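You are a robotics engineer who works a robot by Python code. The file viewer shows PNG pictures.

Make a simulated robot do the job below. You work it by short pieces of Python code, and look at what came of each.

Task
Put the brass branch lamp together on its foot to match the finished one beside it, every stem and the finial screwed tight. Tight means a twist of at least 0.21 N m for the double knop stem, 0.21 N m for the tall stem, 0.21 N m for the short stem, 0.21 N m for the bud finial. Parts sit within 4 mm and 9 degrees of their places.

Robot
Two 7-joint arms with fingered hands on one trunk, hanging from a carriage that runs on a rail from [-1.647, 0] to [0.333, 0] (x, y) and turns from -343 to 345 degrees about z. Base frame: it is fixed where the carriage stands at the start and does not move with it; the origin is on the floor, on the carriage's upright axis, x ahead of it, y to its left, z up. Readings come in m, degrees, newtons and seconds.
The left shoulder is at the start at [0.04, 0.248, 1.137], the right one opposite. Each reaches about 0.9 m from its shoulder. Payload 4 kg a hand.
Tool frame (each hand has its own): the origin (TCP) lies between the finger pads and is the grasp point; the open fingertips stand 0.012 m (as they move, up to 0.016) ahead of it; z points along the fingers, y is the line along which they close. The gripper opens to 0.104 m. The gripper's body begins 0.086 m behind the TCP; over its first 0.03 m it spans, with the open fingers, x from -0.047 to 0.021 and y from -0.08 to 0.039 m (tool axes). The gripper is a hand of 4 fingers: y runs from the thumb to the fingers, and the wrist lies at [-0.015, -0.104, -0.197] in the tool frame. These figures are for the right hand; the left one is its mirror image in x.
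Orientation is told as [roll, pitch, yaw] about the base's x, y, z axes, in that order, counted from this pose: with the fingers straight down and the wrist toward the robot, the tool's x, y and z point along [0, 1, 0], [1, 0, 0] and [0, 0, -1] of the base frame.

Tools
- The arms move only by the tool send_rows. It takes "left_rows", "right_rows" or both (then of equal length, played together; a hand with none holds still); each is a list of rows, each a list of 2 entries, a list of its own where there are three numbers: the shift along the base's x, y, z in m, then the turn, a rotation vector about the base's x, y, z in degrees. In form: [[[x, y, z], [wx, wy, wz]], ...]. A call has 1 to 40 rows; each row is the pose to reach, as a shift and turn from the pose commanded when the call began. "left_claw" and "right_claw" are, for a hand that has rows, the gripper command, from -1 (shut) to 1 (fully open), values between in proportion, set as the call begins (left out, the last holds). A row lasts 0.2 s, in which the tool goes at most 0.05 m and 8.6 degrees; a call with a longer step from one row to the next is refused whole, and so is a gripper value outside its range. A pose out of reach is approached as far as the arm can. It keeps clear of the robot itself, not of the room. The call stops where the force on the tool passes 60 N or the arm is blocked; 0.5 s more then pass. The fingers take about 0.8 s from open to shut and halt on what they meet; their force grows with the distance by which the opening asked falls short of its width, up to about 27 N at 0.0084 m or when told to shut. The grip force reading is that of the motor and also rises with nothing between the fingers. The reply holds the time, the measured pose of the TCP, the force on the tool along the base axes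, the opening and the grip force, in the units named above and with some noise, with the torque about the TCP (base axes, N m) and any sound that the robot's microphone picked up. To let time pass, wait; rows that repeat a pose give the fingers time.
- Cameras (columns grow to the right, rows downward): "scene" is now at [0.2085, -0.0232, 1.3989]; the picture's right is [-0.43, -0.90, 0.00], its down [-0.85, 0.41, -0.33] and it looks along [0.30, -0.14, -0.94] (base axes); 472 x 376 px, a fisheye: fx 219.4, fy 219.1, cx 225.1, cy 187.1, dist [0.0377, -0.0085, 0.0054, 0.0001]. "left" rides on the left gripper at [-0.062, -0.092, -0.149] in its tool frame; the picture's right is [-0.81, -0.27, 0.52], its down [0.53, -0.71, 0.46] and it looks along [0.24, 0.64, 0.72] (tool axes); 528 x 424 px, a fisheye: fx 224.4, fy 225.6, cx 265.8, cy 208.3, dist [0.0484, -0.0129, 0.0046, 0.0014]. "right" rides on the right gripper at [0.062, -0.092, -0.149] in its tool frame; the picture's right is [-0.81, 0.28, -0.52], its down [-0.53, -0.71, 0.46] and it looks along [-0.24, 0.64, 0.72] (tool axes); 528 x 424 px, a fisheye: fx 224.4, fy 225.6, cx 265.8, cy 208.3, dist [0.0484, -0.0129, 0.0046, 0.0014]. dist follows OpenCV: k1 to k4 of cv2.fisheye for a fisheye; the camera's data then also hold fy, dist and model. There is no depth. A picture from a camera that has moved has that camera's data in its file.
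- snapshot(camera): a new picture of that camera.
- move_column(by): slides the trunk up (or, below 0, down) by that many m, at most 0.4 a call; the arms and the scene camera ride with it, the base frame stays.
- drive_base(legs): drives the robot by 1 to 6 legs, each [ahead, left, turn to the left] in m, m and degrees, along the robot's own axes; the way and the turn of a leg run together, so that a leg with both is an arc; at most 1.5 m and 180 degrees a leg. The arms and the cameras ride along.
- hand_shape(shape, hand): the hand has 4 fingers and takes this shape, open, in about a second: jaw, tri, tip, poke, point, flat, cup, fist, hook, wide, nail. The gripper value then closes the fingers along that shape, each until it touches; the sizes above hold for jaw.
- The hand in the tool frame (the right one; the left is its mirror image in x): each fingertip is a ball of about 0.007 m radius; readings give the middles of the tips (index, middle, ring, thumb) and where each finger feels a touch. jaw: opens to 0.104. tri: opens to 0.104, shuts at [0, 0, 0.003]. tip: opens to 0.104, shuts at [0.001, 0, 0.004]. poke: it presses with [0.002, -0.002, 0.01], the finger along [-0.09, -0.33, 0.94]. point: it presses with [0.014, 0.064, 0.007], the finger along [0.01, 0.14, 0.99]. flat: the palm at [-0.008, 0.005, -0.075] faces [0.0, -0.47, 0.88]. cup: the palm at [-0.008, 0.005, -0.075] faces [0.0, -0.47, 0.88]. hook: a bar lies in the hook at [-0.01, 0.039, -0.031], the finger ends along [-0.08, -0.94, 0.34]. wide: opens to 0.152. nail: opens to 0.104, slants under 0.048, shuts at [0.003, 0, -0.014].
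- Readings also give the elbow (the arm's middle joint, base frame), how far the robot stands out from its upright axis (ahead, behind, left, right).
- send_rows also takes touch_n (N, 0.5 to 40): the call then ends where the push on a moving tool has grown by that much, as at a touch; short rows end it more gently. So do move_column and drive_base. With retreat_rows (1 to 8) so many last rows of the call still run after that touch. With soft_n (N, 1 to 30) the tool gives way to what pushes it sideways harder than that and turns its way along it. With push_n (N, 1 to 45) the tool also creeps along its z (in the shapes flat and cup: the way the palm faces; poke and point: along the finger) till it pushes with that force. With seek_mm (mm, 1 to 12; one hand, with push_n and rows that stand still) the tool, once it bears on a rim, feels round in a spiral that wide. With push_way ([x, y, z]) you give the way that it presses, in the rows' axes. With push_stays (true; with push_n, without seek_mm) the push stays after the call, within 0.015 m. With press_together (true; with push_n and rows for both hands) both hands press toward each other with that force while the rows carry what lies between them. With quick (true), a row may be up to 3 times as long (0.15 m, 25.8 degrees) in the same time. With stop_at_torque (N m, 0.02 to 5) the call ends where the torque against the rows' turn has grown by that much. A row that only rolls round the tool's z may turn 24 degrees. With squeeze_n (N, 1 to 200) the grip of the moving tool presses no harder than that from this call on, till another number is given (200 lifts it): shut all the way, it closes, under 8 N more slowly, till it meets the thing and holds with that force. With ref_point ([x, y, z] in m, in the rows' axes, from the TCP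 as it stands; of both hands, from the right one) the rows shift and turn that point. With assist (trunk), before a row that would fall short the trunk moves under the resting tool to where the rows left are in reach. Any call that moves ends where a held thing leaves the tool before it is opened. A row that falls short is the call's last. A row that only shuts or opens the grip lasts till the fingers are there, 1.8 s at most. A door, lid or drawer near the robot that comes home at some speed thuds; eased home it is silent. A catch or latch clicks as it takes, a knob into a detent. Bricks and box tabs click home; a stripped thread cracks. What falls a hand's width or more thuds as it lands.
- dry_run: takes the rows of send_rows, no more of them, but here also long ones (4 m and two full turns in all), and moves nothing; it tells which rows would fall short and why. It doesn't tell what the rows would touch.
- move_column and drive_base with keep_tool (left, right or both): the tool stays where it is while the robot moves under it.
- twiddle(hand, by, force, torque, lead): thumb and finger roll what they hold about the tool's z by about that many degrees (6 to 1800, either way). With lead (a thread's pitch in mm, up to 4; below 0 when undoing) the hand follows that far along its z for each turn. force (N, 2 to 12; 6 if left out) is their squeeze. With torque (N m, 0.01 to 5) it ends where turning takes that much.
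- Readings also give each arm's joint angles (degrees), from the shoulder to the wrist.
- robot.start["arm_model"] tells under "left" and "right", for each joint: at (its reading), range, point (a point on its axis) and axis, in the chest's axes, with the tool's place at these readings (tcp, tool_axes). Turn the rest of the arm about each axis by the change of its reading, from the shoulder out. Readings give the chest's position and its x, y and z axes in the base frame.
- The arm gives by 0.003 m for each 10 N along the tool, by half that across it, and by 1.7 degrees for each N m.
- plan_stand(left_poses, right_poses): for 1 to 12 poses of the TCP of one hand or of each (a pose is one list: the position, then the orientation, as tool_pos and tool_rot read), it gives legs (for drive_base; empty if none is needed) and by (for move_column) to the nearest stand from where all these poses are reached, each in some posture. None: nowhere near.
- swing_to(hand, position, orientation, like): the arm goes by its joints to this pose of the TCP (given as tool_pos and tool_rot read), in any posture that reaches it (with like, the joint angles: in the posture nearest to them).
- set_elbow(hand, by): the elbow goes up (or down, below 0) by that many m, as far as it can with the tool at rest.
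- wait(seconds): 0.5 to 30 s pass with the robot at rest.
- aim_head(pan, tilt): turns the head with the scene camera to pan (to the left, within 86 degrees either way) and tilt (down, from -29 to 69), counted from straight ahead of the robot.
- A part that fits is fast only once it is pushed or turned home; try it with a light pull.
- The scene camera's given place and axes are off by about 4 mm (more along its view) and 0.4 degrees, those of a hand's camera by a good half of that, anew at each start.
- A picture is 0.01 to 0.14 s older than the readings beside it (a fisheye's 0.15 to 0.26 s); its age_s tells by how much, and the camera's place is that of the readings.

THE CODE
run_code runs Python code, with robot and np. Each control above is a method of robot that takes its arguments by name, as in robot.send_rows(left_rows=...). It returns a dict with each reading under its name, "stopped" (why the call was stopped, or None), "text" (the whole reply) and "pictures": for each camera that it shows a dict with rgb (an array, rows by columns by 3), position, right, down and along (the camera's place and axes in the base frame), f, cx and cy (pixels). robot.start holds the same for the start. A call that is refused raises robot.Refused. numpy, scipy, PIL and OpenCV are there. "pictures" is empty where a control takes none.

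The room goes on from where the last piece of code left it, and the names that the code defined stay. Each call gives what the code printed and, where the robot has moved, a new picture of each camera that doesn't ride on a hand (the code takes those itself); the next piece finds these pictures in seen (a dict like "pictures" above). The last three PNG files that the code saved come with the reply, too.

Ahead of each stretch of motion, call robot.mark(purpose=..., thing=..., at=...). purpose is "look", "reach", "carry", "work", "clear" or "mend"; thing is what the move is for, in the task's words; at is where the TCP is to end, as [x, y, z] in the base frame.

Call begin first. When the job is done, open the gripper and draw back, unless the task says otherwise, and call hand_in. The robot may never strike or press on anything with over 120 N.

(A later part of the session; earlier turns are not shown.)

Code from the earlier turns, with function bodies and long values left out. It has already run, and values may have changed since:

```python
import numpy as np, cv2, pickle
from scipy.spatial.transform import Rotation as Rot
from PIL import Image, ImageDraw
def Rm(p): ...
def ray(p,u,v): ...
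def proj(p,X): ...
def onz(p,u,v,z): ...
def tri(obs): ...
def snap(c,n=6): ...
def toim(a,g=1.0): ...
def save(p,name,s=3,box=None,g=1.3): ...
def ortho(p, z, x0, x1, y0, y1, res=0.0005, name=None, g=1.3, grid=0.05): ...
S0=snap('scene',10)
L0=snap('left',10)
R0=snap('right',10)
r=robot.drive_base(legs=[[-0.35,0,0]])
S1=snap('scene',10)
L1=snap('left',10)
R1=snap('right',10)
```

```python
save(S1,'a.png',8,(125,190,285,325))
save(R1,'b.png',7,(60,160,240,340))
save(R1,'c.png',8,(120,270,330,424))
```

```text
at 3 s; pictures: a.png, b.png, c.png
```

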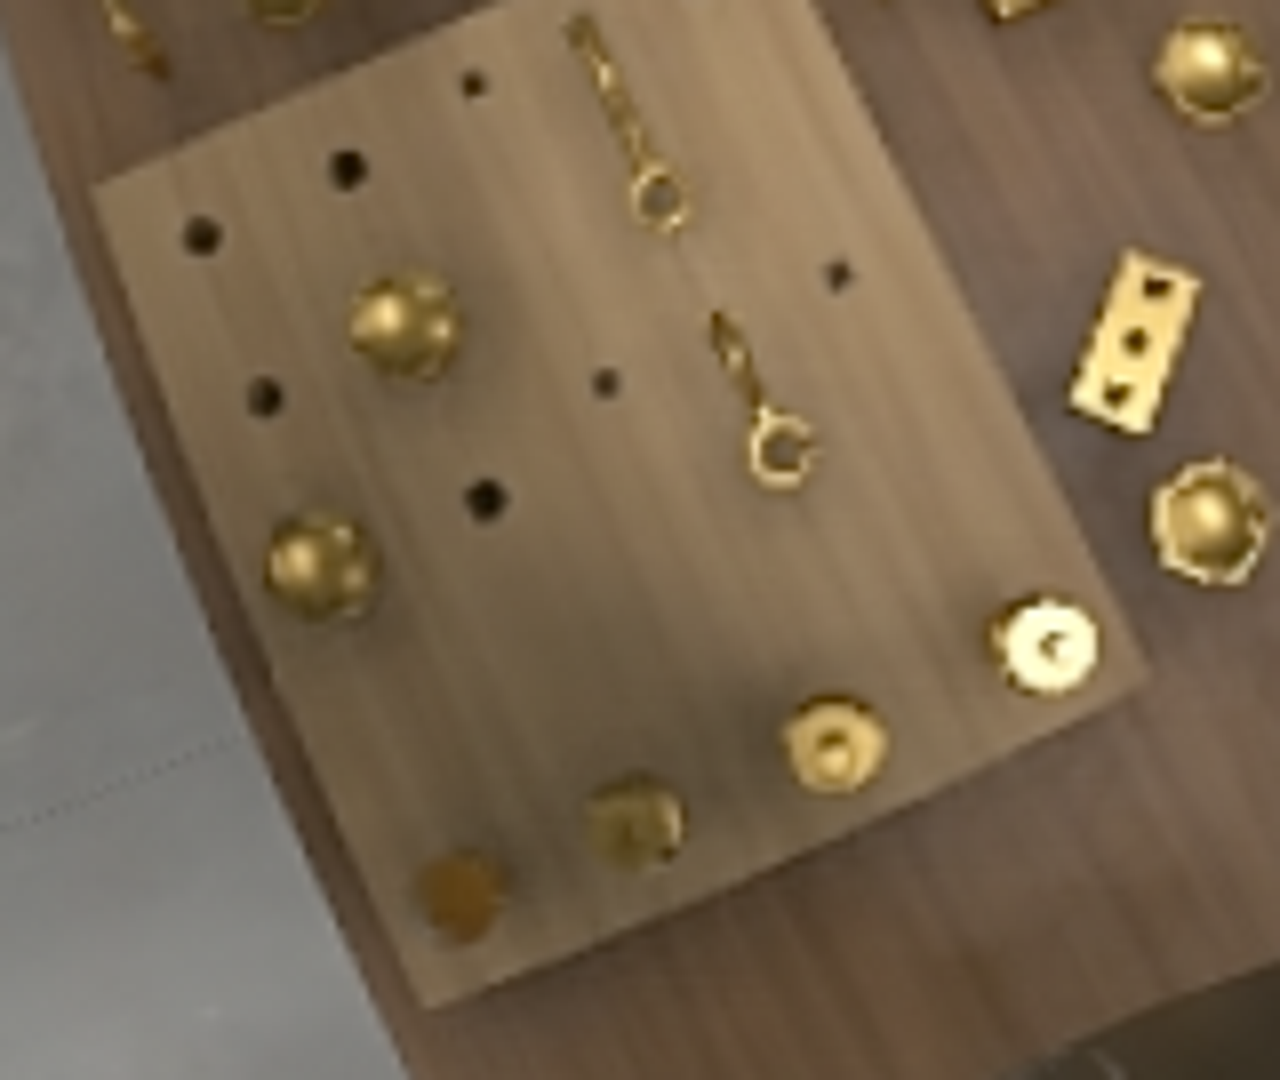

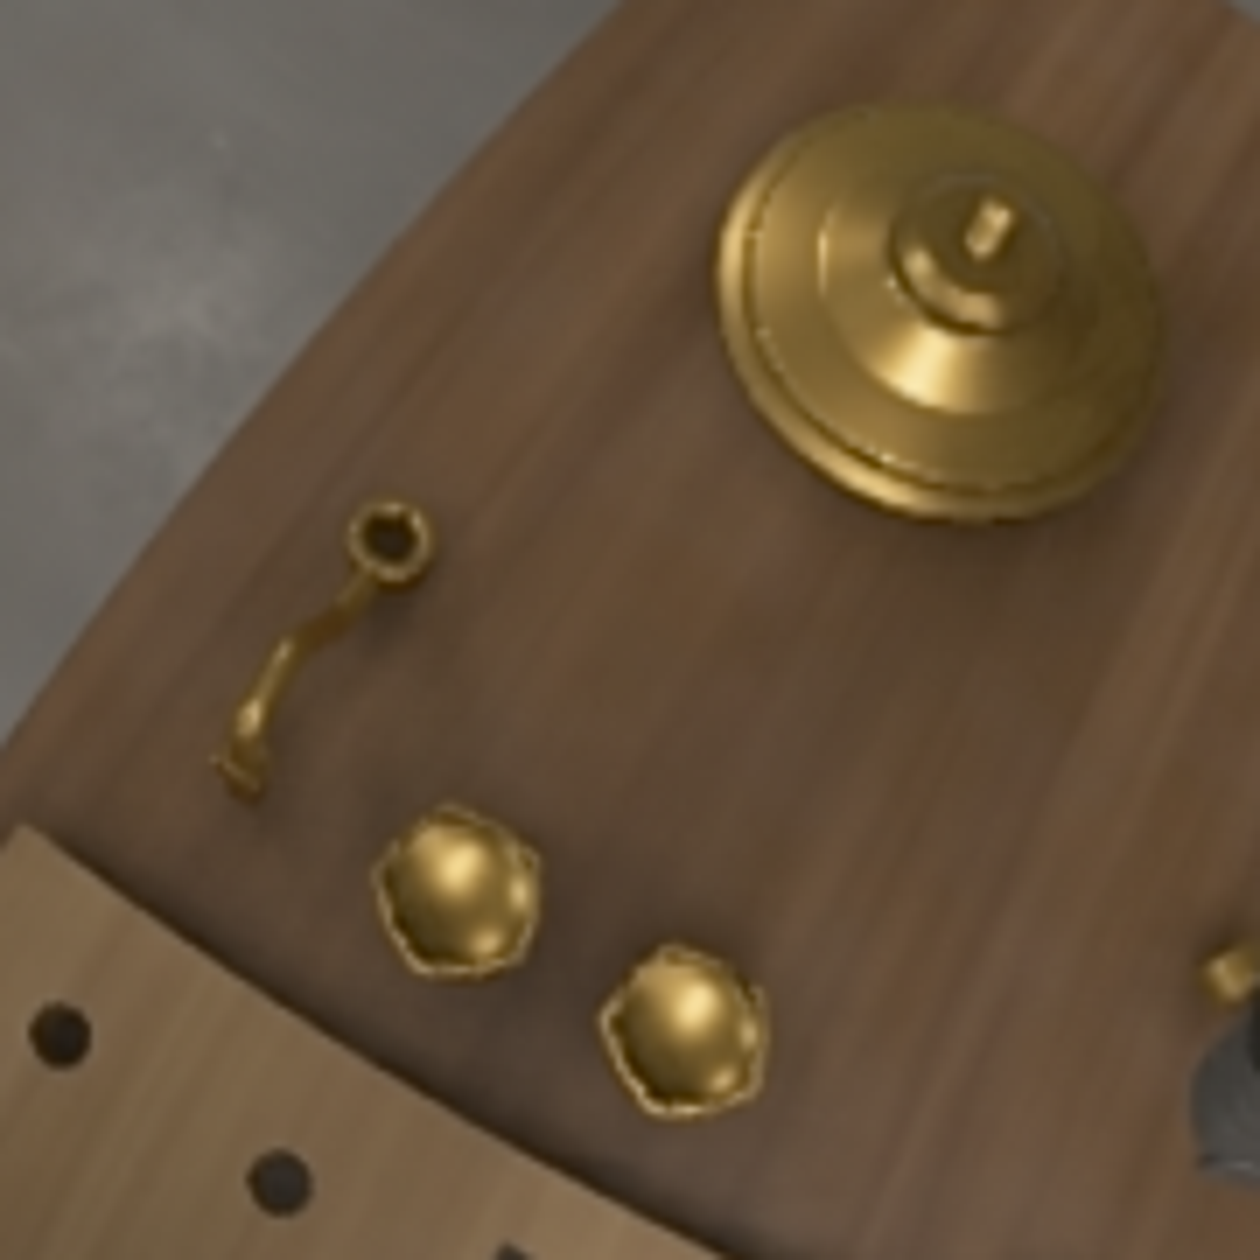

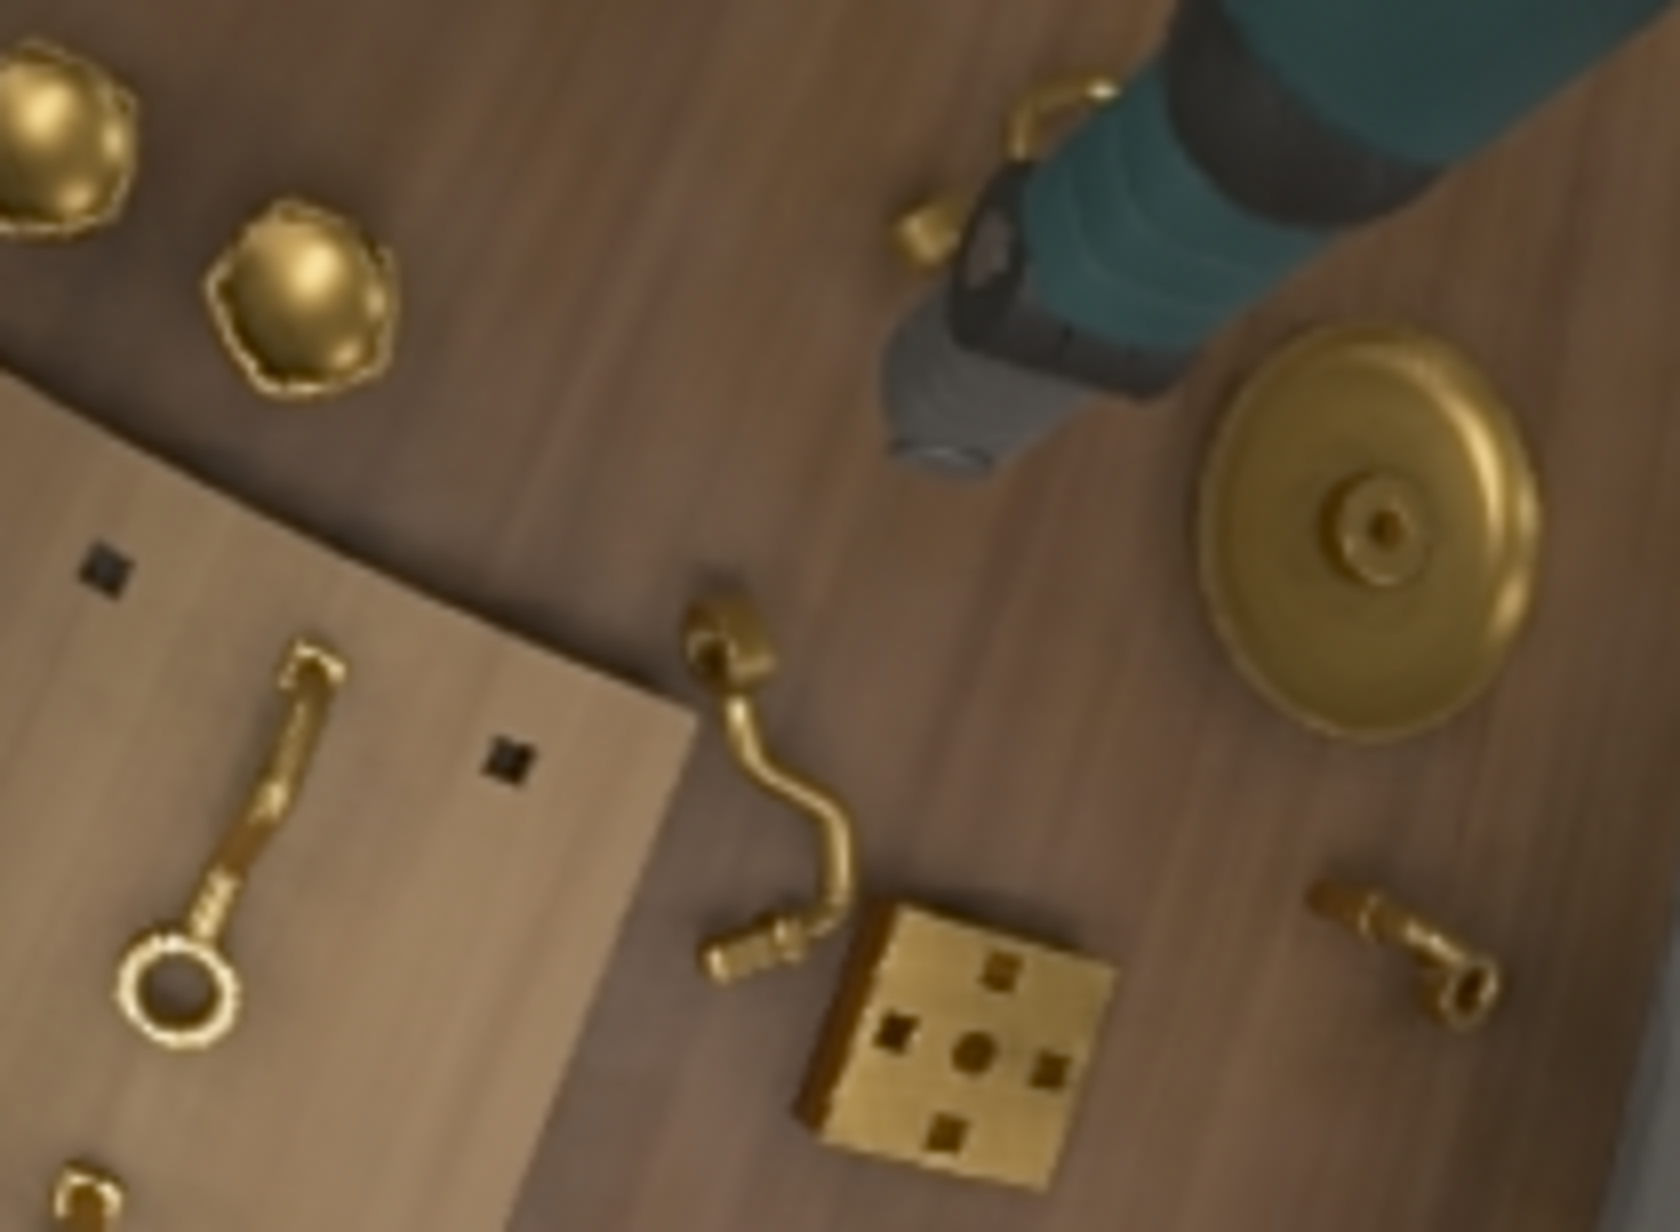

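```python
save(L1,'a.png',2.5)
def lum(p): return p['rgb']@np.array([.3,.59,.11])
def blob(p,uv,r=4,it=3):
    # dark blob centroid
    L=lum(p); u,v=uv
    for i in range(it):
        R=int(r+3); iu,iv=int(round(u)),int(round(v))
        if iu-R<0 or iv-R<0 or iu+R>=L.shape[1] or iv+R>=L.shape[0]: return None
        yy,xx=np.mgrid[iv-R:iv+R+1,iu-R:iu+R+1]; w=L[iv-R:iv+R+1,iu-R:iu+R+1]
        d=np.hypot(xx-u,yy-v); bg=np.median(w[(d>r)&(d<r+2)]); mn=np.percentile(w[d<r],8)
        a=np.clip((bg-w)/(bg-mn+1e-6),0,1); a=np.clip((a-.2)/.5,0,1)*(d<=r)
        if a.sum()<.5: return None
        u,v=(a*xx).sum()/a.sum(),(a*yy).sum()/a.sum()
    return np.array([u,v]),bg-mn,a.sum()
guess={'r1':(0.133,0.068),'r2':(0.070,0.068),'s1':(0.012,0.078),'s3':(-0.083,0.078),'r3':(0.133,-0.001),'r6':(0.070,-0.070),'s4':(0.012,-0.049),'s6':(-0.083,-0.049)}
F={}
for k,(y,x) in guess.items():
    uv=proj(S1,[x,y,0.75]); b=blob(S1,uv,4); X=onz(S1,*b[0],0.772)
    obs=[(S1,*b[0])]
    for p,r in((S0,4),(R1,7)):
        uv=proj(p,X)
        if p is S0 and x<0.03: continue
        bb=blob(p,uv,r)
        if bb is not None and bb[1]>15: obs.append((p,*bb[0]))
    if len(obs)>1:
        X,e=tri(obs); print(k,np.round(X,4),e)
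    F[k]=X
```

```text
r1 [0.0578 0.1276 0.7806] [array([-0.2, -0.1]), array([-0.1, -0.6]), array([-0.7,  1. ])]
r2 [0.0578 0.0672 0.7814] [array([-0.3, -0. ]), array([-0.3, -0.5]), array([-0. ,  1.3])]
s1 [0.0676 0.0122 0.782 ] [array([-0.4,  0.1]), array([-0.4, -0.4]), array([0.5, 1.4])]
s3 [ 0.0673 -0.078   0.7817] [array([-0.5,  0.4]), array([-0.6, -0.5]), array([1.3, 1.5])]
r3 [-0.0063  0.129   0.7732] [array([-0.2,  0.1]), array([0.4, 0.3])]
s4 [-0.0528  0.0129  0.7719] [array([-0.3,  0.2]), array([0.7, 0.2])]
at 3 s; pictures: a.png
```

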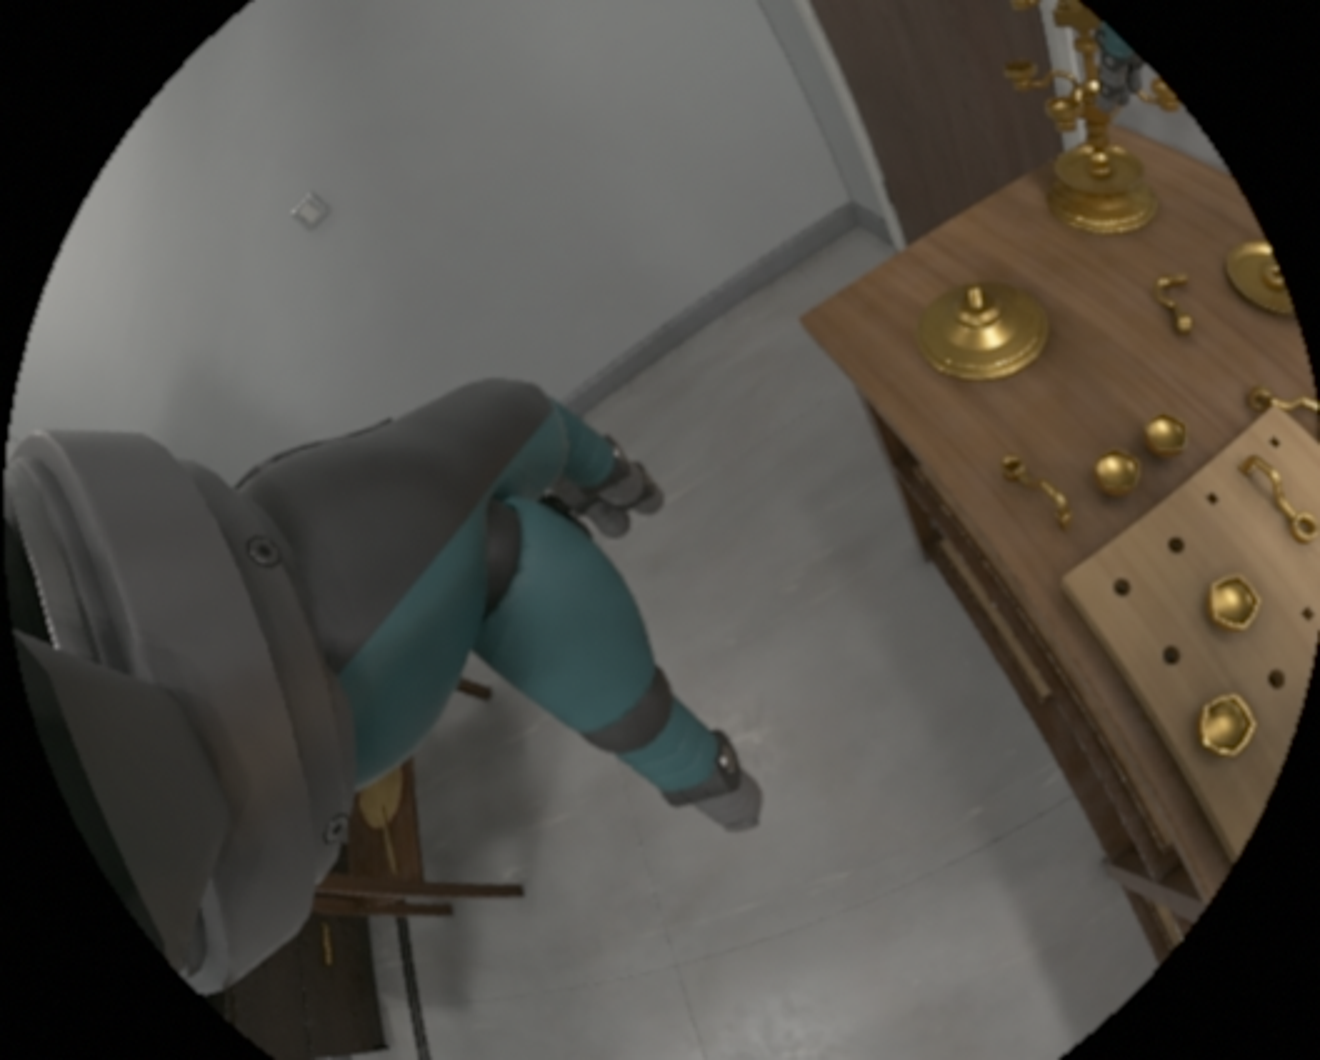

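```python
from scipy.optimize import least_squares
np.set_printoptions(precision=4,suppress=True,linewidth=160)
RN=np.array([[0,1,0],[1,0,0],[0,0,-1.]]).T
def Rof(rpy): return Rot.from_euler('xyz',rpy,degrees=True).as_matrix()@RN
def rpyof(R): return Rot.from_matrix(R@RN.T).as_euler('xyz',degrees=True)
V={}   # raw views
for n,p,c in(('S0',S0,'scene'),('S1',S1,'scene'),('L0',L0,'left'),('L1',L1,'left'),('R0',R0,'right'),('R1',R1,'right')):
    p['cam']=c; V[n]=p
CAL={c:np.zeros(6) for c in('scene','left','right')}
def cal(p,d=None):
    d=CAL[p['cam']] if d is None else d
    q=dict(p); R=Rm(p); u,s,vt=np.linalg.svd(R); R=u@vt
    q['position']=p['position']+d[:3]@R
    R2=Rot.from_rotvec(d[3:]).as_matrix().T@R
    q['right'],q['down'],q['along']=R2
    return q
def C(n): return cal(V[n])
def look(name,c,n=8):
    p=snap(c,n); p['cam']=c; V[name]=p; return cal(p)
OBS={}; PT={}
def addobs(v,k,uv,s=0.4): OBS[(v,k)]=(np.array(uv,float),s)
def zo(X,Y,s,box=(0,0)): return np.array([X/s-.5+box[0],Y/s-.5+box[1]])
RACK=['r1','r2','s1','s3','r3','r6','s4','s6']
for k,(y,x) in guess.items():
    b=blob(S1,proj(S1,[x,y,0.75]),4); PT[k]=onz(S1,*b[0],0.777)
def auto(v,keys,size=None,show=False):
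    p=C(v); out=[]
    for k in keys:
        X=PT[k]; uv=proj(p,X); dist=np.linalg.norm(X-p['position'])
        r=(0.0075 if k[0]=='r' else 0.0062)/dist*p['f']*1.15+1.5
        b=blob(p,uv,r)
        if b is None or b[1]<14 or np.linalg.norm(b[0]-uv)>4: continue
        addobs(v,k,b[0],0.3); out.append(k)
    return out
print(auto('S1',RACK),auto('S0',RACK[:4]),auto('R1',['r1','r2','s1','s3','r3','s4']),auto('L1',RACK[:7]))
addobs('S0','tc',zo(371,557,3),.7);addobs('L0','tc',zo(771,403,2),.7);addobs('R0','tc',zo(190,441,2),.7);addobs('S1','tc',zo(318,339,3),.7);addobs('R1','tc',zo(464,316,2.5),.7);addobs('L1','tc',zo(802,318,2.5),.7)
PT['tc']=np.array([.565,.185,.75])
def ba(verbose=True):
    ks=sorted({k for v,k in OBS}); cams=['scene','left','right']; vs=sorted({v for v,k in OBS})
    def res(x):
        cl={c:x[6*i:6*i+6] for i,c in enumerate(cams)}
        P={k:x[18+3*i:21+3*i] for i,k in enumerate(ks)}
        r=[]
        for v in vs:
            q=cal(V[v],cl[V[v]['cam']]); kk=[k for (vv,k) in OBS if vv==v]
            uv=proj(q,np.array([P[k] for k in kk]))
            r+=list(((uv-np.array([OBS[(v,k)][0] for k in kk]))/np.array([[OBS[(v,k)][1]] for k in kk])).ravel())
        for c in cams:
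            f=1 if c=='scene' else .6
            r+=list(cl[c][:3]/(np.array([.003,.003,.005])*f))+list(cl[c][3:]/(np.radians(.35)*f))
        rk=[k for k in ks if k in RACK]; zm=np.mean([P[k][2] for k in rk])
        r+=[(P[k][2]-zm)/.0002 for k in rk]
        for k in ks: r+=list((P[k]-PT[k])/.1)
        return np.array(r)
    x0=np.concatenate([CAL[c] for c in cams]+[PT[k] for k in ks])
    s=least_squares(res,x0,loss='soft_l1',x_scale=.001)
    for i,c in enumerate(cams): CAL[c]=s.x[6*i:6*i+6]
    for i,k in enumerate(ks): PT[k]=s.x[18+3*i:21+3*i]
    sd=np.sqrt(np.diag(np.linalg.inv(s.jac.T@s.jac)))
    if verbose:
        for i,c in enumerate(cams): print(c,np.round(CAL[c][:3]*1e3,1),np.round(np.degrees(CAL[c][3:]),2),'sd',np.round(sd[6*i:6*i+3]*1e3,1),np.round(np.degrees(sd[6*i+3:6*i+6]),2))
        for i,k in enumerate(ks): print(k,PT[k],np.round(sd[18+3*i:21+3*i]*1e3,1))
        for v in vs: print(v,{k:tuple(np.round(proj(C(v),PT[k])-OBS[(v,k)][0],1).tolist()) for (vv,k) in OBS if vv==v})
ba()
r=robot.snapshot(camera='right'); print(r.keys())
```

```text
['r1', 'r2', 's1', 's3', 'r3', 'r6', 's4', 's6'] ['r1', 'r2', 's1', 's3'] ['r1', 'r2', 's1', 's3', 'r3', 's4'] ['r1', 'r2', 's1', 's3', 'r3', 'r6']
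scene [-0.4  1.2  5.6] [-0.09 -0.27 -0.07] sd [2.5 2.5 3. ] [0.22 0.23 0.12]
left [0.5 0.1 1. ] [-0.02 -0.09  0.02] sd [1.7 1.5 2.6] [0.16 0.19 0.16]
right [ 0.6 -0.6 -3. ] [ 0.07 -0.1  -0.16] sd [1.6 1.6 2.8] [0.18 0.2  0.19]
r1 [0.0574 0.1294 0.7783] [2.2 1.8 2.7]
r2 [0.0574 0.0692 0.7783] [2.2 1.8 2.7]
r3 [-0.0079  0.1293  0.7783] [2.2 1.8 2.7]
r6 [-0.0737  0.0695  0.7783] [2.2 1.8 2.7]
s1 [0.0674 0.014  0.7783] [2.2 1.8 2.7]
s3 [ 0.0673 -0.0764  0.7783] [2.2 1.9 2.7]
s4 [-0.0533  0.0141  0.7783] [2.2 1.8 2.7]
s6 [-0.0534 -0.0763  0.7783] [2.3 2.  2.7]
tc [0.5637 0.1868 0.753 ] [2.9 2.1 3.7]
L0 {'tc': (0.1, -0.2)}
L1 {'r1': (0.1, 0.0), 'r2': (-0.0, -0.0), 's1': (0.1, 0.1), 's3': (-0.0, 0.1), 'r3': (-0.0, -0.2), 'r6': (-0.0, -0.0), 'tc': (-0.7, 0.0)}
R0 {'tc': (0.5, 0.8)}
R1 {'r1': (-0.1, -0.1), 'r2': (-0.0, -0.0), 's1': (0.1, -0.1), 's3': (0.1, -0.1), 'r3': (-0.1, 0.1), 's4': (-0.0, 0.0), 'tc': (-0.3, -0.2)}
S0 {'r1': (0.1, -0.1), 'r2': (0.0, 0.0), 's1': (-0.1, 0.0), 's3': (-0.0, -0.1), 'tc': (-0.2, 0.1)}
S1 {'r1': (0.0, -0.2), 'r2': (0.0, -0.0), 's1': (0.1, 0.0), 's3': (0.1, 0.2), 'r3': (-0.1, 0.0), 'r6': (-0.0, 0.1), 's4': (-0.0, -0.0), 's6': (0.0, -0.0), 'tc': (-0.3, 0.1)}
dict_keys(['stopped', 'text', 'taken', 'pictures'])
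at 3 s; pictures: none, as the robot has not moved
```

```python
def planeview(p,O,e1,e2,a0,a1,b0,b1,res=0.00025,g=1.4,grid=0.01,lab=None,off=(0,0)):
    O=np.array(O,float);e1=np.array(e1,float);e2=np.array(e2,float)
    A,B=np.meshgrid(np.arange(a0,a1,res),np.arange(b1,b0,-res))
    uv=proj(p,O+A[...,None]*e1+B[...,None]*e2).astype(np.float32)
    im=toim(cv2.remap(p['rgb'].astype(np.float32),uv[...,0],uv[...,1],cv2.INTER_CUBIC),g)
    d=ImageDraw.Draw(im)
    if grid:
        for b in np.arange(np.ceil(b0/grid-1e-6)*grid,b1,grid):
            r=(b1-b)/res; d.line([(0,r),(6,r)],fill=(0,255,255)); d.text((8,r-5),'%.0f'%(b*1e3),fill=(0,255,255))
            for a in np.arange(np.ceil(a0/grid-1e-6)*grid,a1,grid):
                c=(a-a0)/res; d.point([(c,r),(c+1,r),(c-1,r),(c,r+1),(c,r-1)],fill=(0,255,255))
        for a in np.arange(np.ceil(a0/grid-1e-6)*grid,a1,grid):
            c=(a-a0)/res; d.text((c-8,2),'%.0f'%(a*1e3+off[0]),fill=(0,255,255))
    if lab: d.text((30,16),lab,fill=(255,255,255))
    return im
def side(p,c,z0,z1,w=0.05,res=0.00025,**k):
    d=np.array([c[0],c[1],0])-p['position']; d[2]=0; d/=np.linalg.norm(d)
    return planeview(p,[c[0],c[1],0],[d[1],-d[0],0],[0,0,1],-w,w,z0,z1,res,**k)
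def top(p,c,z,w=0.04,res=0.0002,**k):
    return planeview(p,[c[0],c[1],z],[0,-1,0],[1,0,0],-w,w,-w,w,res,**k)
def hcat(ims,name=None):
    W=sum(i.width for i in ims);H=max(i.height for i in ims);o=Image.new('RGB',(W,H));x=0
    for i in ims:o.paste(i,(x,0));x+=i.width
    if name:o.save(name)
    return o
def vcat(ims,name=None):
    W=max(i.width for i in ims);H=sum(i.height for i in ims);o=Image.new('RGB',(W,H));y=0
    for i in ims:o.paste(i,(0,y));y+=i.height
    if name:o.save(name)
    return o
LM=(0.4405,-0.2465)
hcat([side(C(v),LM,0.72,1.16,0.11,0.0004,grid=0.02,lab=v) for v in('R0','L1','R1')],'a.png')
FT=(0.369,0.037)
hcat([side(C(v),FT,0.72,0.84,0.08,0.0003,lab=v) for v in('R1','L1','L0')],'b.png')
TR=(0.196,-0.280)
vcat([hcat([top(C(v),TR,0.765,0.07,0.0003,lab=v) for v in('R1','S0','S1')]),hcat([side(C(v),TR,0.71,0.82,0.07,0.0003,lab=v) for v in('R1','L1','S1')])],'c.png')
```

```text
at 3 s; pictures: a.png, b.png, c.png
```

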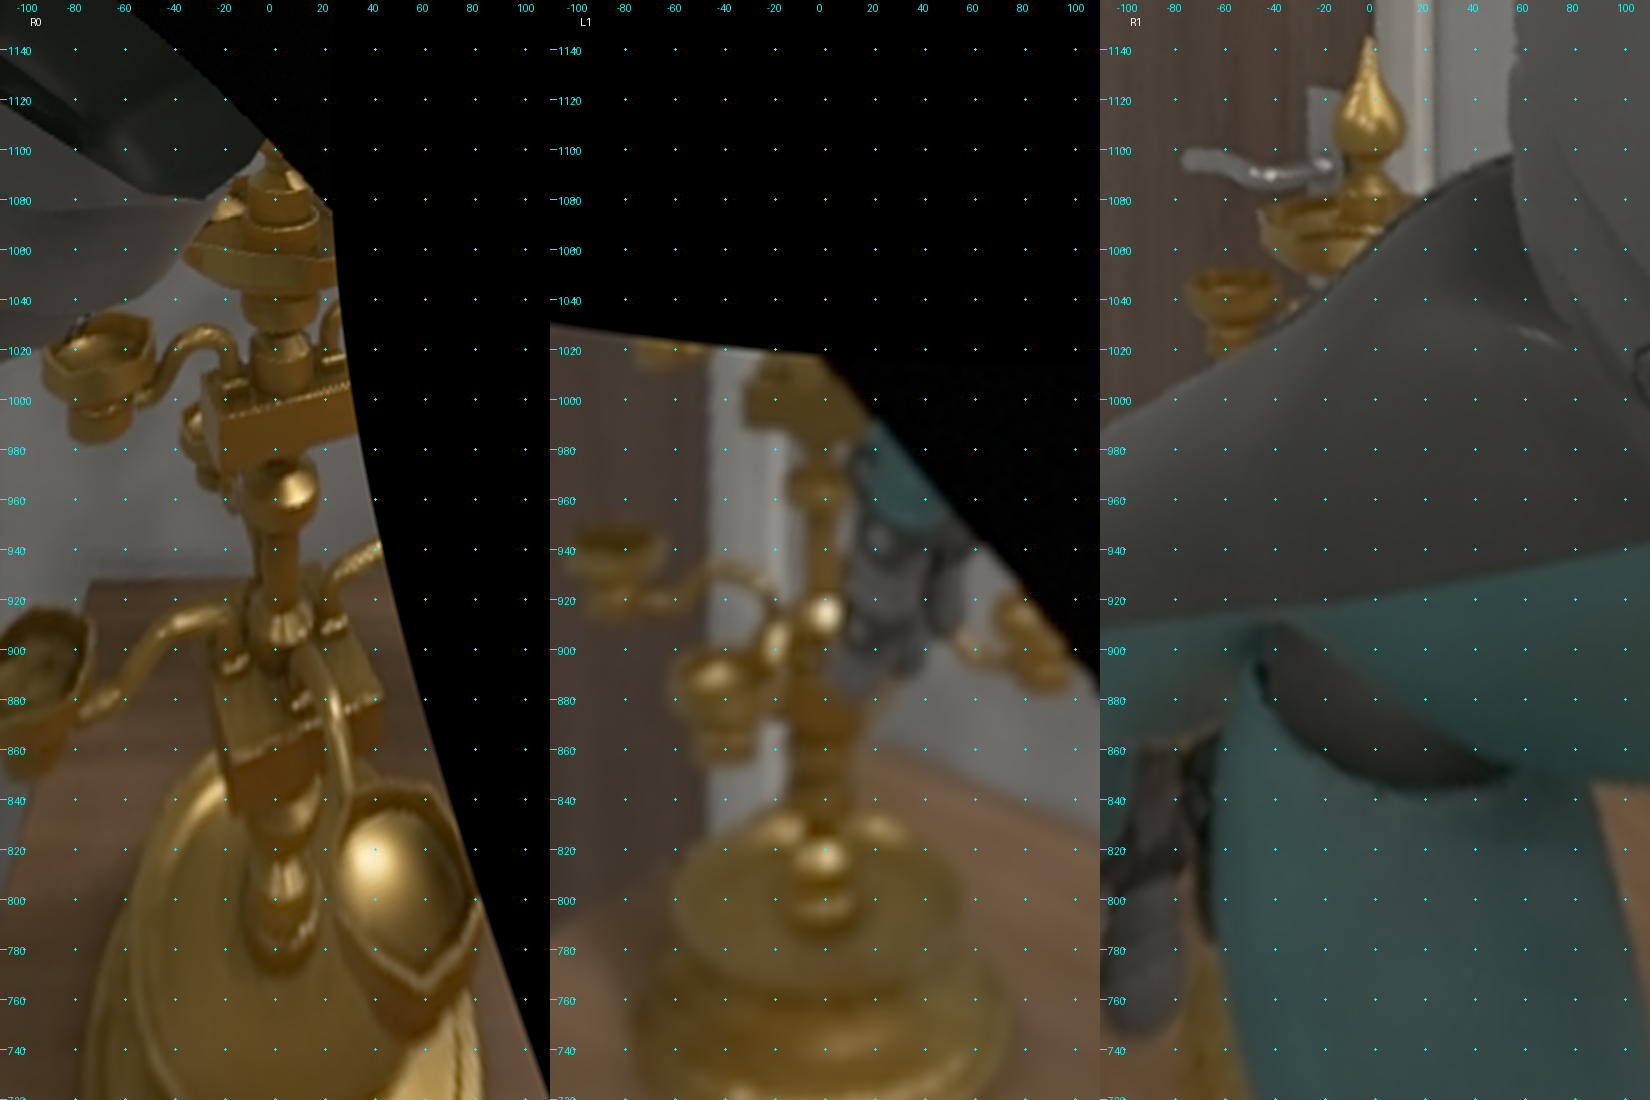

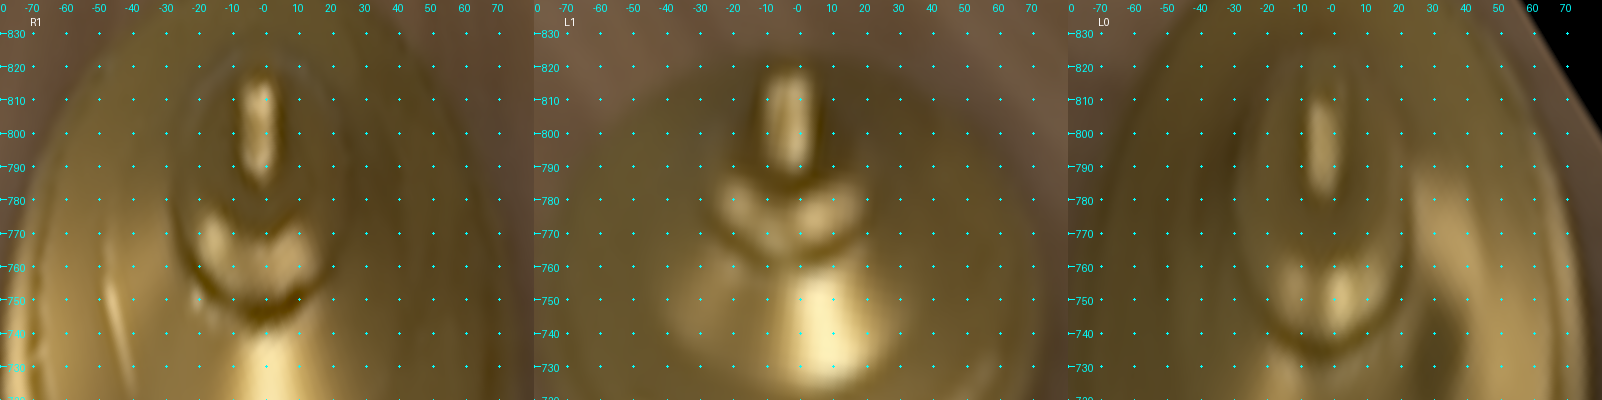

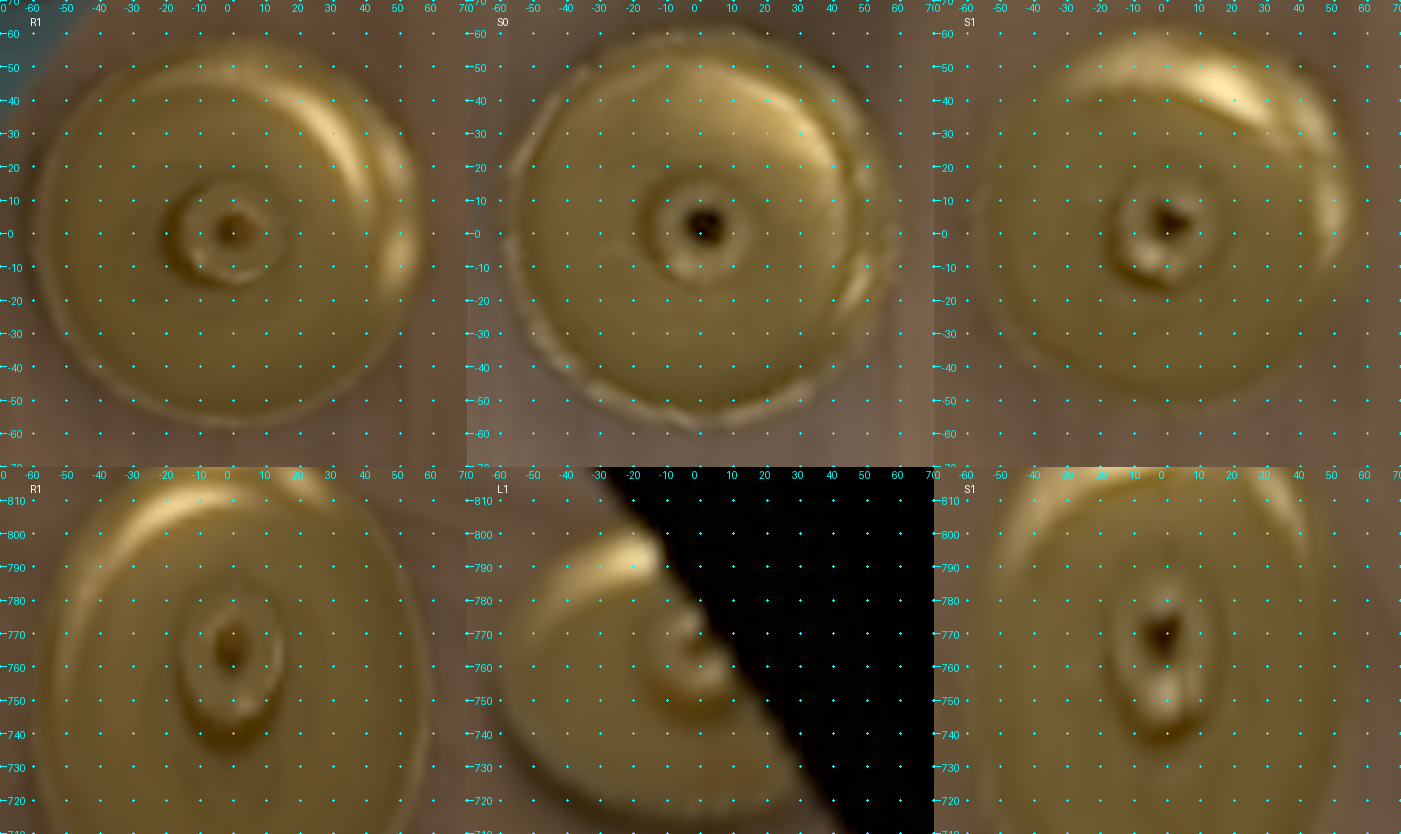

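```python
AM=robot.start['arm_model']
def rotax(a,t):
    K=np.array([[0,-a[2],a[1]],[a[2],0,-a[0]],[-a[1],a[0],0]]); return np.eye(3)+np.sin(t)*K+(1-np.cos(t))*K@K
def fk(h,q):
    m=AM[h]; R=np.eye(3); t=np.zeros(3); pts=[]; axs=[]
    for i in range(7):
        a=np.array(m['axis'][i]);a=a/np.linalg.norm(a); p=np.array(m['point'][i])
        pts.append(R@p+t); axs.append(R@a)
        Ri=rotax(a,np.radians(q[i]-m['at'][i])); t=R@(p-Ri@p)+t; R=R@Ri
    return R@np.array(m['tcp'])+t, R@np.array(m['tool_axes']).T, np.array(pts), np.array(axs)
def ik(h,pos,R,chest,q0,head=0):
    Rz=Rot.from_euler('z',head,degrees=True).as_matrix()
    pos=Rz.T@(np.array(pos)-chest); R=Rz.T@R
    rg=np.array(AM[h]['range']); q0=np.clip(q0,rg[:,0]+2.1,rg[:,1]-2.1)
    def f(q):
        p,Rr,_,_=fk(h,q)
        return np.concatenate([(p-pos)*1000,Rot.from_matrix(Rr@R.T).as_rotvec()*200,(q-q0)*0.003])
    s=least_squares(f,q0,bounds=(rg[:,0]+2,rg[:,1]-2),max_nfev=60)
    return s.x,np.linalg.norm(s.fun[:6])
ST=dict(robot.start)
_r=robot.wait.__doc__
MOUNT={'right':np.array([0.062,-0.092,-0.149]),'left':np.array([-0.062,-0.092,-0.149])}
# mount from the averaged start readings
for h,v in(('right','R0'),('left','L0')):
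    p=V[v]; R=Rof(robot.start[h+'_tool_rot'])
    print(h,(p['position']-robot.start[h+'_tool_pos'])@R,Rm(p)@R)
ps=[robot.snapshot(camera='right') for i in range(6)]
print(np.array([p['pictures']['right']['position'] for p in ps])); print(np.array([p['pictures']['right']['along'] for p in ps])); print(ps[0]['text'],ps[0]['taken'])
qL=np.array(AM['left']['at']);qR=np.array(AM['right']['at'])
for bx in(-0.35,-0.25,-0.15):
  for h,q0,yaws in(('right',qR,(-60,-30,0,30,60,90,120,150)),('left',qL,(60,30,0,-30,-60,-90,-120,-150))):
    for z in(0.81,0.95,1.11):
        print(bx,h,z,[ (y,round(ik(h,[0.371,0.039,z],Rof([0,0,y]),np.array([bx,0,1.137]),q0)[1])) for y in yaws])
```

```text
right [ 0.0608 -0.0923 -0.1493] [[-0.8108  0.2744 -0.5169]
 [-0.5318 -0.7144  0.4548]
 [-0.2444  0.6437  0.7252]]
left [-0.0615 -0.0912 -0.1481] [[-0.8097 -0.2748  0.5184]
 [ 0.5337 -0.712   0.4562]
 [ 0.2438  0.6461  0.7232]]
[[0.0942 0.0221 1.1791]
 [0.0942 0.0221 1.1791]
 [0.0942 0.0221 1.1791]
 [0.0942 0.0221 1.1791]
 [0.0942 0.0221 1.1791]
 [0.0942 0.0221 1.1791]]
[[ 0.6439 -0.2448 -0.7248]
 [ 0.6439 -0.2448 -0.7248]
 [ 0.6439 -0.2448 -0.7248]
 [ 0.6439 -0.2448 -0.7248]
 [ 0.6439 -0.2448 -0.7248]
 [ 0.6439 -0.2448 -0.7248]]
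taken 
-0.35 right 0.81 [(-60, 36), (-30, 2), (0, 0), (30, 0), (60, 60), (90, 58), (120, 94), (150, 141)]
-0.35 right 0.95 [(-60, 28), (-30, 0), (0, 0), (30, 0), (60, 64), (90, 134), (120, 85), (150, 128)]
-0.35 right 1.11 [(-60, 41), (-30, 7), (0, 0), (30, 1), (60, 77), (90, 158), (120, 88), (150, 126)]
-0.35 left 0.81 [(60, 10), (30, 0), (0, 0), (-30, 0), (-60, 0), (-90, 25), (-120, 59), (-150, 86)]
-0.35 left 0.95 [(60, 2), (30, 0), (0, 0), (-30, 0), (-60, 0), (-90, 17), (-120, 52), (-150, 81)]
-0.35 left 1.11 [(60, 16), (30, 0), (0, 0), (-30, 0), (-60, 0), (-90, 30), (-120, 67), (-150, 96)]
-0.25 right 0.81 [(-60, 0), (-30, 0), (0, 0), (30, 0), (60, 23), (90, 35), (120, 64), (150, 109)]
-0.25 right 0.95 [(-60, 0), (-30, 0), (0, 0), (30, 0), (60, 27), (90, 104), (120, 53), (150, 89)]
-0.25 right 1.11 [(-60, 0), (-30, 0), (0, 0), (30, 0), (60, 38), (90, 127), (120, 38), (150, 70)]
-0.25 left 0.81 [(60, 0), (30, 0), (0, 0), (-30, 0), (-60, 0), (-90, 0), (-120, 0), (-150, 22)]
-0.25 left 0.95 [(60, 0), (30, 0), (0, 0), (-30, 0), (-60, 0), (-90, 0), (-120, 0), (-150, 15)]
-0.25 left 1.11 [(60, 0), (30, 0), (0, 0), (-30, 0), (-60, 0), (-90, 0), (-120, 1), (-150, 32)]
-0.15 right 0.81 [(-60, 0), (-30, 0), (0, 0), (30, 0), (60, 0), (90, 21), (120, 49), (150, 94)]
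-0.15 right 0.95 [(-60, 0), (-30, 0), (0, 0), (30, 0), (60, 0), (90, 75), (120, 37), (150, 69)]
-0.15 right 1.11 [(-60, 0), (-30, 0), (0, 0), (30, 0), (60, 0), (90, 93), (120, 16), (150, 34)]
-0.15 left 0.81 [(60, 0), (30, 0), (0, 0), (-30, 0), (-60, 0), (-90, 0), (-120, 0), (-150, 0)]
-0.15 left 0.95 [(60, 0), (30, 0), (0, 0), (-30, 0), (-60, 0), (-90, 0), (-120, 0), (-150, 0)]
-0.15 left 1.11 [(60, 0), (30, 0), (0, 0), (-30, 0), (-60, 0), (-90, 0), (-120, 0), (-150, 0)]
at 3 s; pictures: none, as the robot has not moved
```

```python
def ikpath(h,poses,chest,q0,head=0,verbose=True):
    q=np.array(q0,float); out=[]
    for pos,rpy in poses:
        q,e=ik(h,pos,Rof(rpy),np.array(chest),q,head); out.append(q)
        if verbose: print(h,pos,rpy,np.round(q),'err',round(e,1),'elbow',np.round(fk(h,q)[2][3]+chest,2))
    return out
_=ikpath('right',[([0.371,0.039,0.81],[0,0,y]) for y in(0,30,60,90,120)],[-0.25,0,1.137],qR)
_=ikpath('left',[([0.371,0.039,0.81],[0,0,-y]) for y in(0,30,60,90,120)],[-0.25,0,1.137],qL)
def brass(p):
    a=p['rgb']+6; return np.log(a[...,1]/a[...,2])
def samp(img,uv):
    uv=np.asarray(uv,np.float32); sh=uv.shape[:-1]; uv=uv.reshape(-1,1,2) if uv.ndim!=3 else uv
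    return cv2.remap(img.astype(np.float32),uv[...,0],uv[...,1],cv2.INTER_CUBIC).reshape(sh+img.shape[2:])
def circ(c,r,z,n=72,a0=0,a1=360):
    t=np.radians(np.linspace(a0,a1,n)); return np.stack([c[0]+r*np.cos(t),c[1]+r*np.sin(t),z+0*t],-1)
def overlay(p,curves,center,half=40,s=8,g=1.4,lab=None,col=(0,255,255),dots=True):
    uv=proj(p,center); u0,v0=int(uv[0]-half),int(uv[1]-half)
    im=toim(p['rgb'],g).crop((u0,v0,u0+2*half,v0+2*half)).resize((int(2*half*s),int(2*half*s)),Image.BICUBIC); d=ImageDraw.Draw(im)
    for c in curves:
        q=(proj(p,np.atleast_2d(c))-[u0,v0]+.5)*s
        if dots or len(q)==1:
            for x,y in q: d.rectangle([x-.5,y-.5,x+.5,y+.5],fill=col)
        else: d.line([tuple(x) for x in q],fill=col)
    d.text((4,4),'%s box(%d,%d) s%g'%(lab,u0,v0,s),fill=(255,255,255))
    return im
FT=np.array([0.3705,0.0392])
cv=[circ(FT,0.075,0.752),circ(FT,0.075,0.758),circ(FT,0.025,0.787,36),circ(FT,0.005,0.793,12),circ(FT,0.005,0.818,12)]
vcat([hcat([overlay(C(v),cv,[*FT,0.77],h,280/h,lab=v) for v,h in(('R0',50),('R1',40),('S0',30))]),hcat([overlay(C(v),cv,[*FT,0.77],h,280/h,lab=v) for v,h in(('L0',40),('L1',35),('S1',28))])],'a.png')
```

```text
right [0.371, 0.039, 0.81] [0, 0, 0] [  78.   12.  -94.   78. -137.   70. -103.] err 0.0 elbow [ 0.11 -0.28  1.07]
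right [0.371, 0.039, 0.81] [0, 0, 30] [  85.   17. -103.   79. -119.   46. -133.] err 0.0 elbow [ 0.11 -0.31  1.1 ]
right [0.371, 0.039, 0.81] [0, 0, 60] [  95.   16. -118.   78.  -90.   27. -170.] err 22.7 elbow [ 0.11 -0.31  1.15]
right [0.371, 0.039, 0.81] [0, 0, 90] [ 102.    3. -145.   60. -162.  -38. -100.] err 34.9 elbow [ 0.11 -0.25  1.18]
right [0.371, 0.039, 0.81] [0, 0, 120] [  94.   -1. -145.   42. -162.  -63. -119.] err 63.7 elbow [ 0.12 -0.23  1.13]
left [0.371, 0.039, 0.81] [0, 0, 0] [ 43.  12. -47.  88.  13. -83.  45.] err 0.0 elbow [0.02 0.29 0.92]
left [0.371, 0.039, 0.81] [0, 0, -30] [ 44.  17. -45.  87.  34. -71.  13.] err 0.0 elbow [0.02 0.32 0.92]
left [0.371, 0.039, 0.81] [0, 0, -60] [ 47.  17. -42.  77.  57. -71. -25.] err 0.0 elbow [0.04 0.32 0.94]
left [0.371, 0.039, 0.81] [0, 0, -90] [ 55.  11. -43.  59.  73. -81. -61.] err 0.0 elbow [0.07 0.29 0.97]
left [0.371, 0.039, 0.81] [0, 0, -120] [ 68.  -1. -46.  28.  78. -95. -99.] err 0.0 elbow [0.1  0.22 1.04]
at 3 s; pictures: a.png
```

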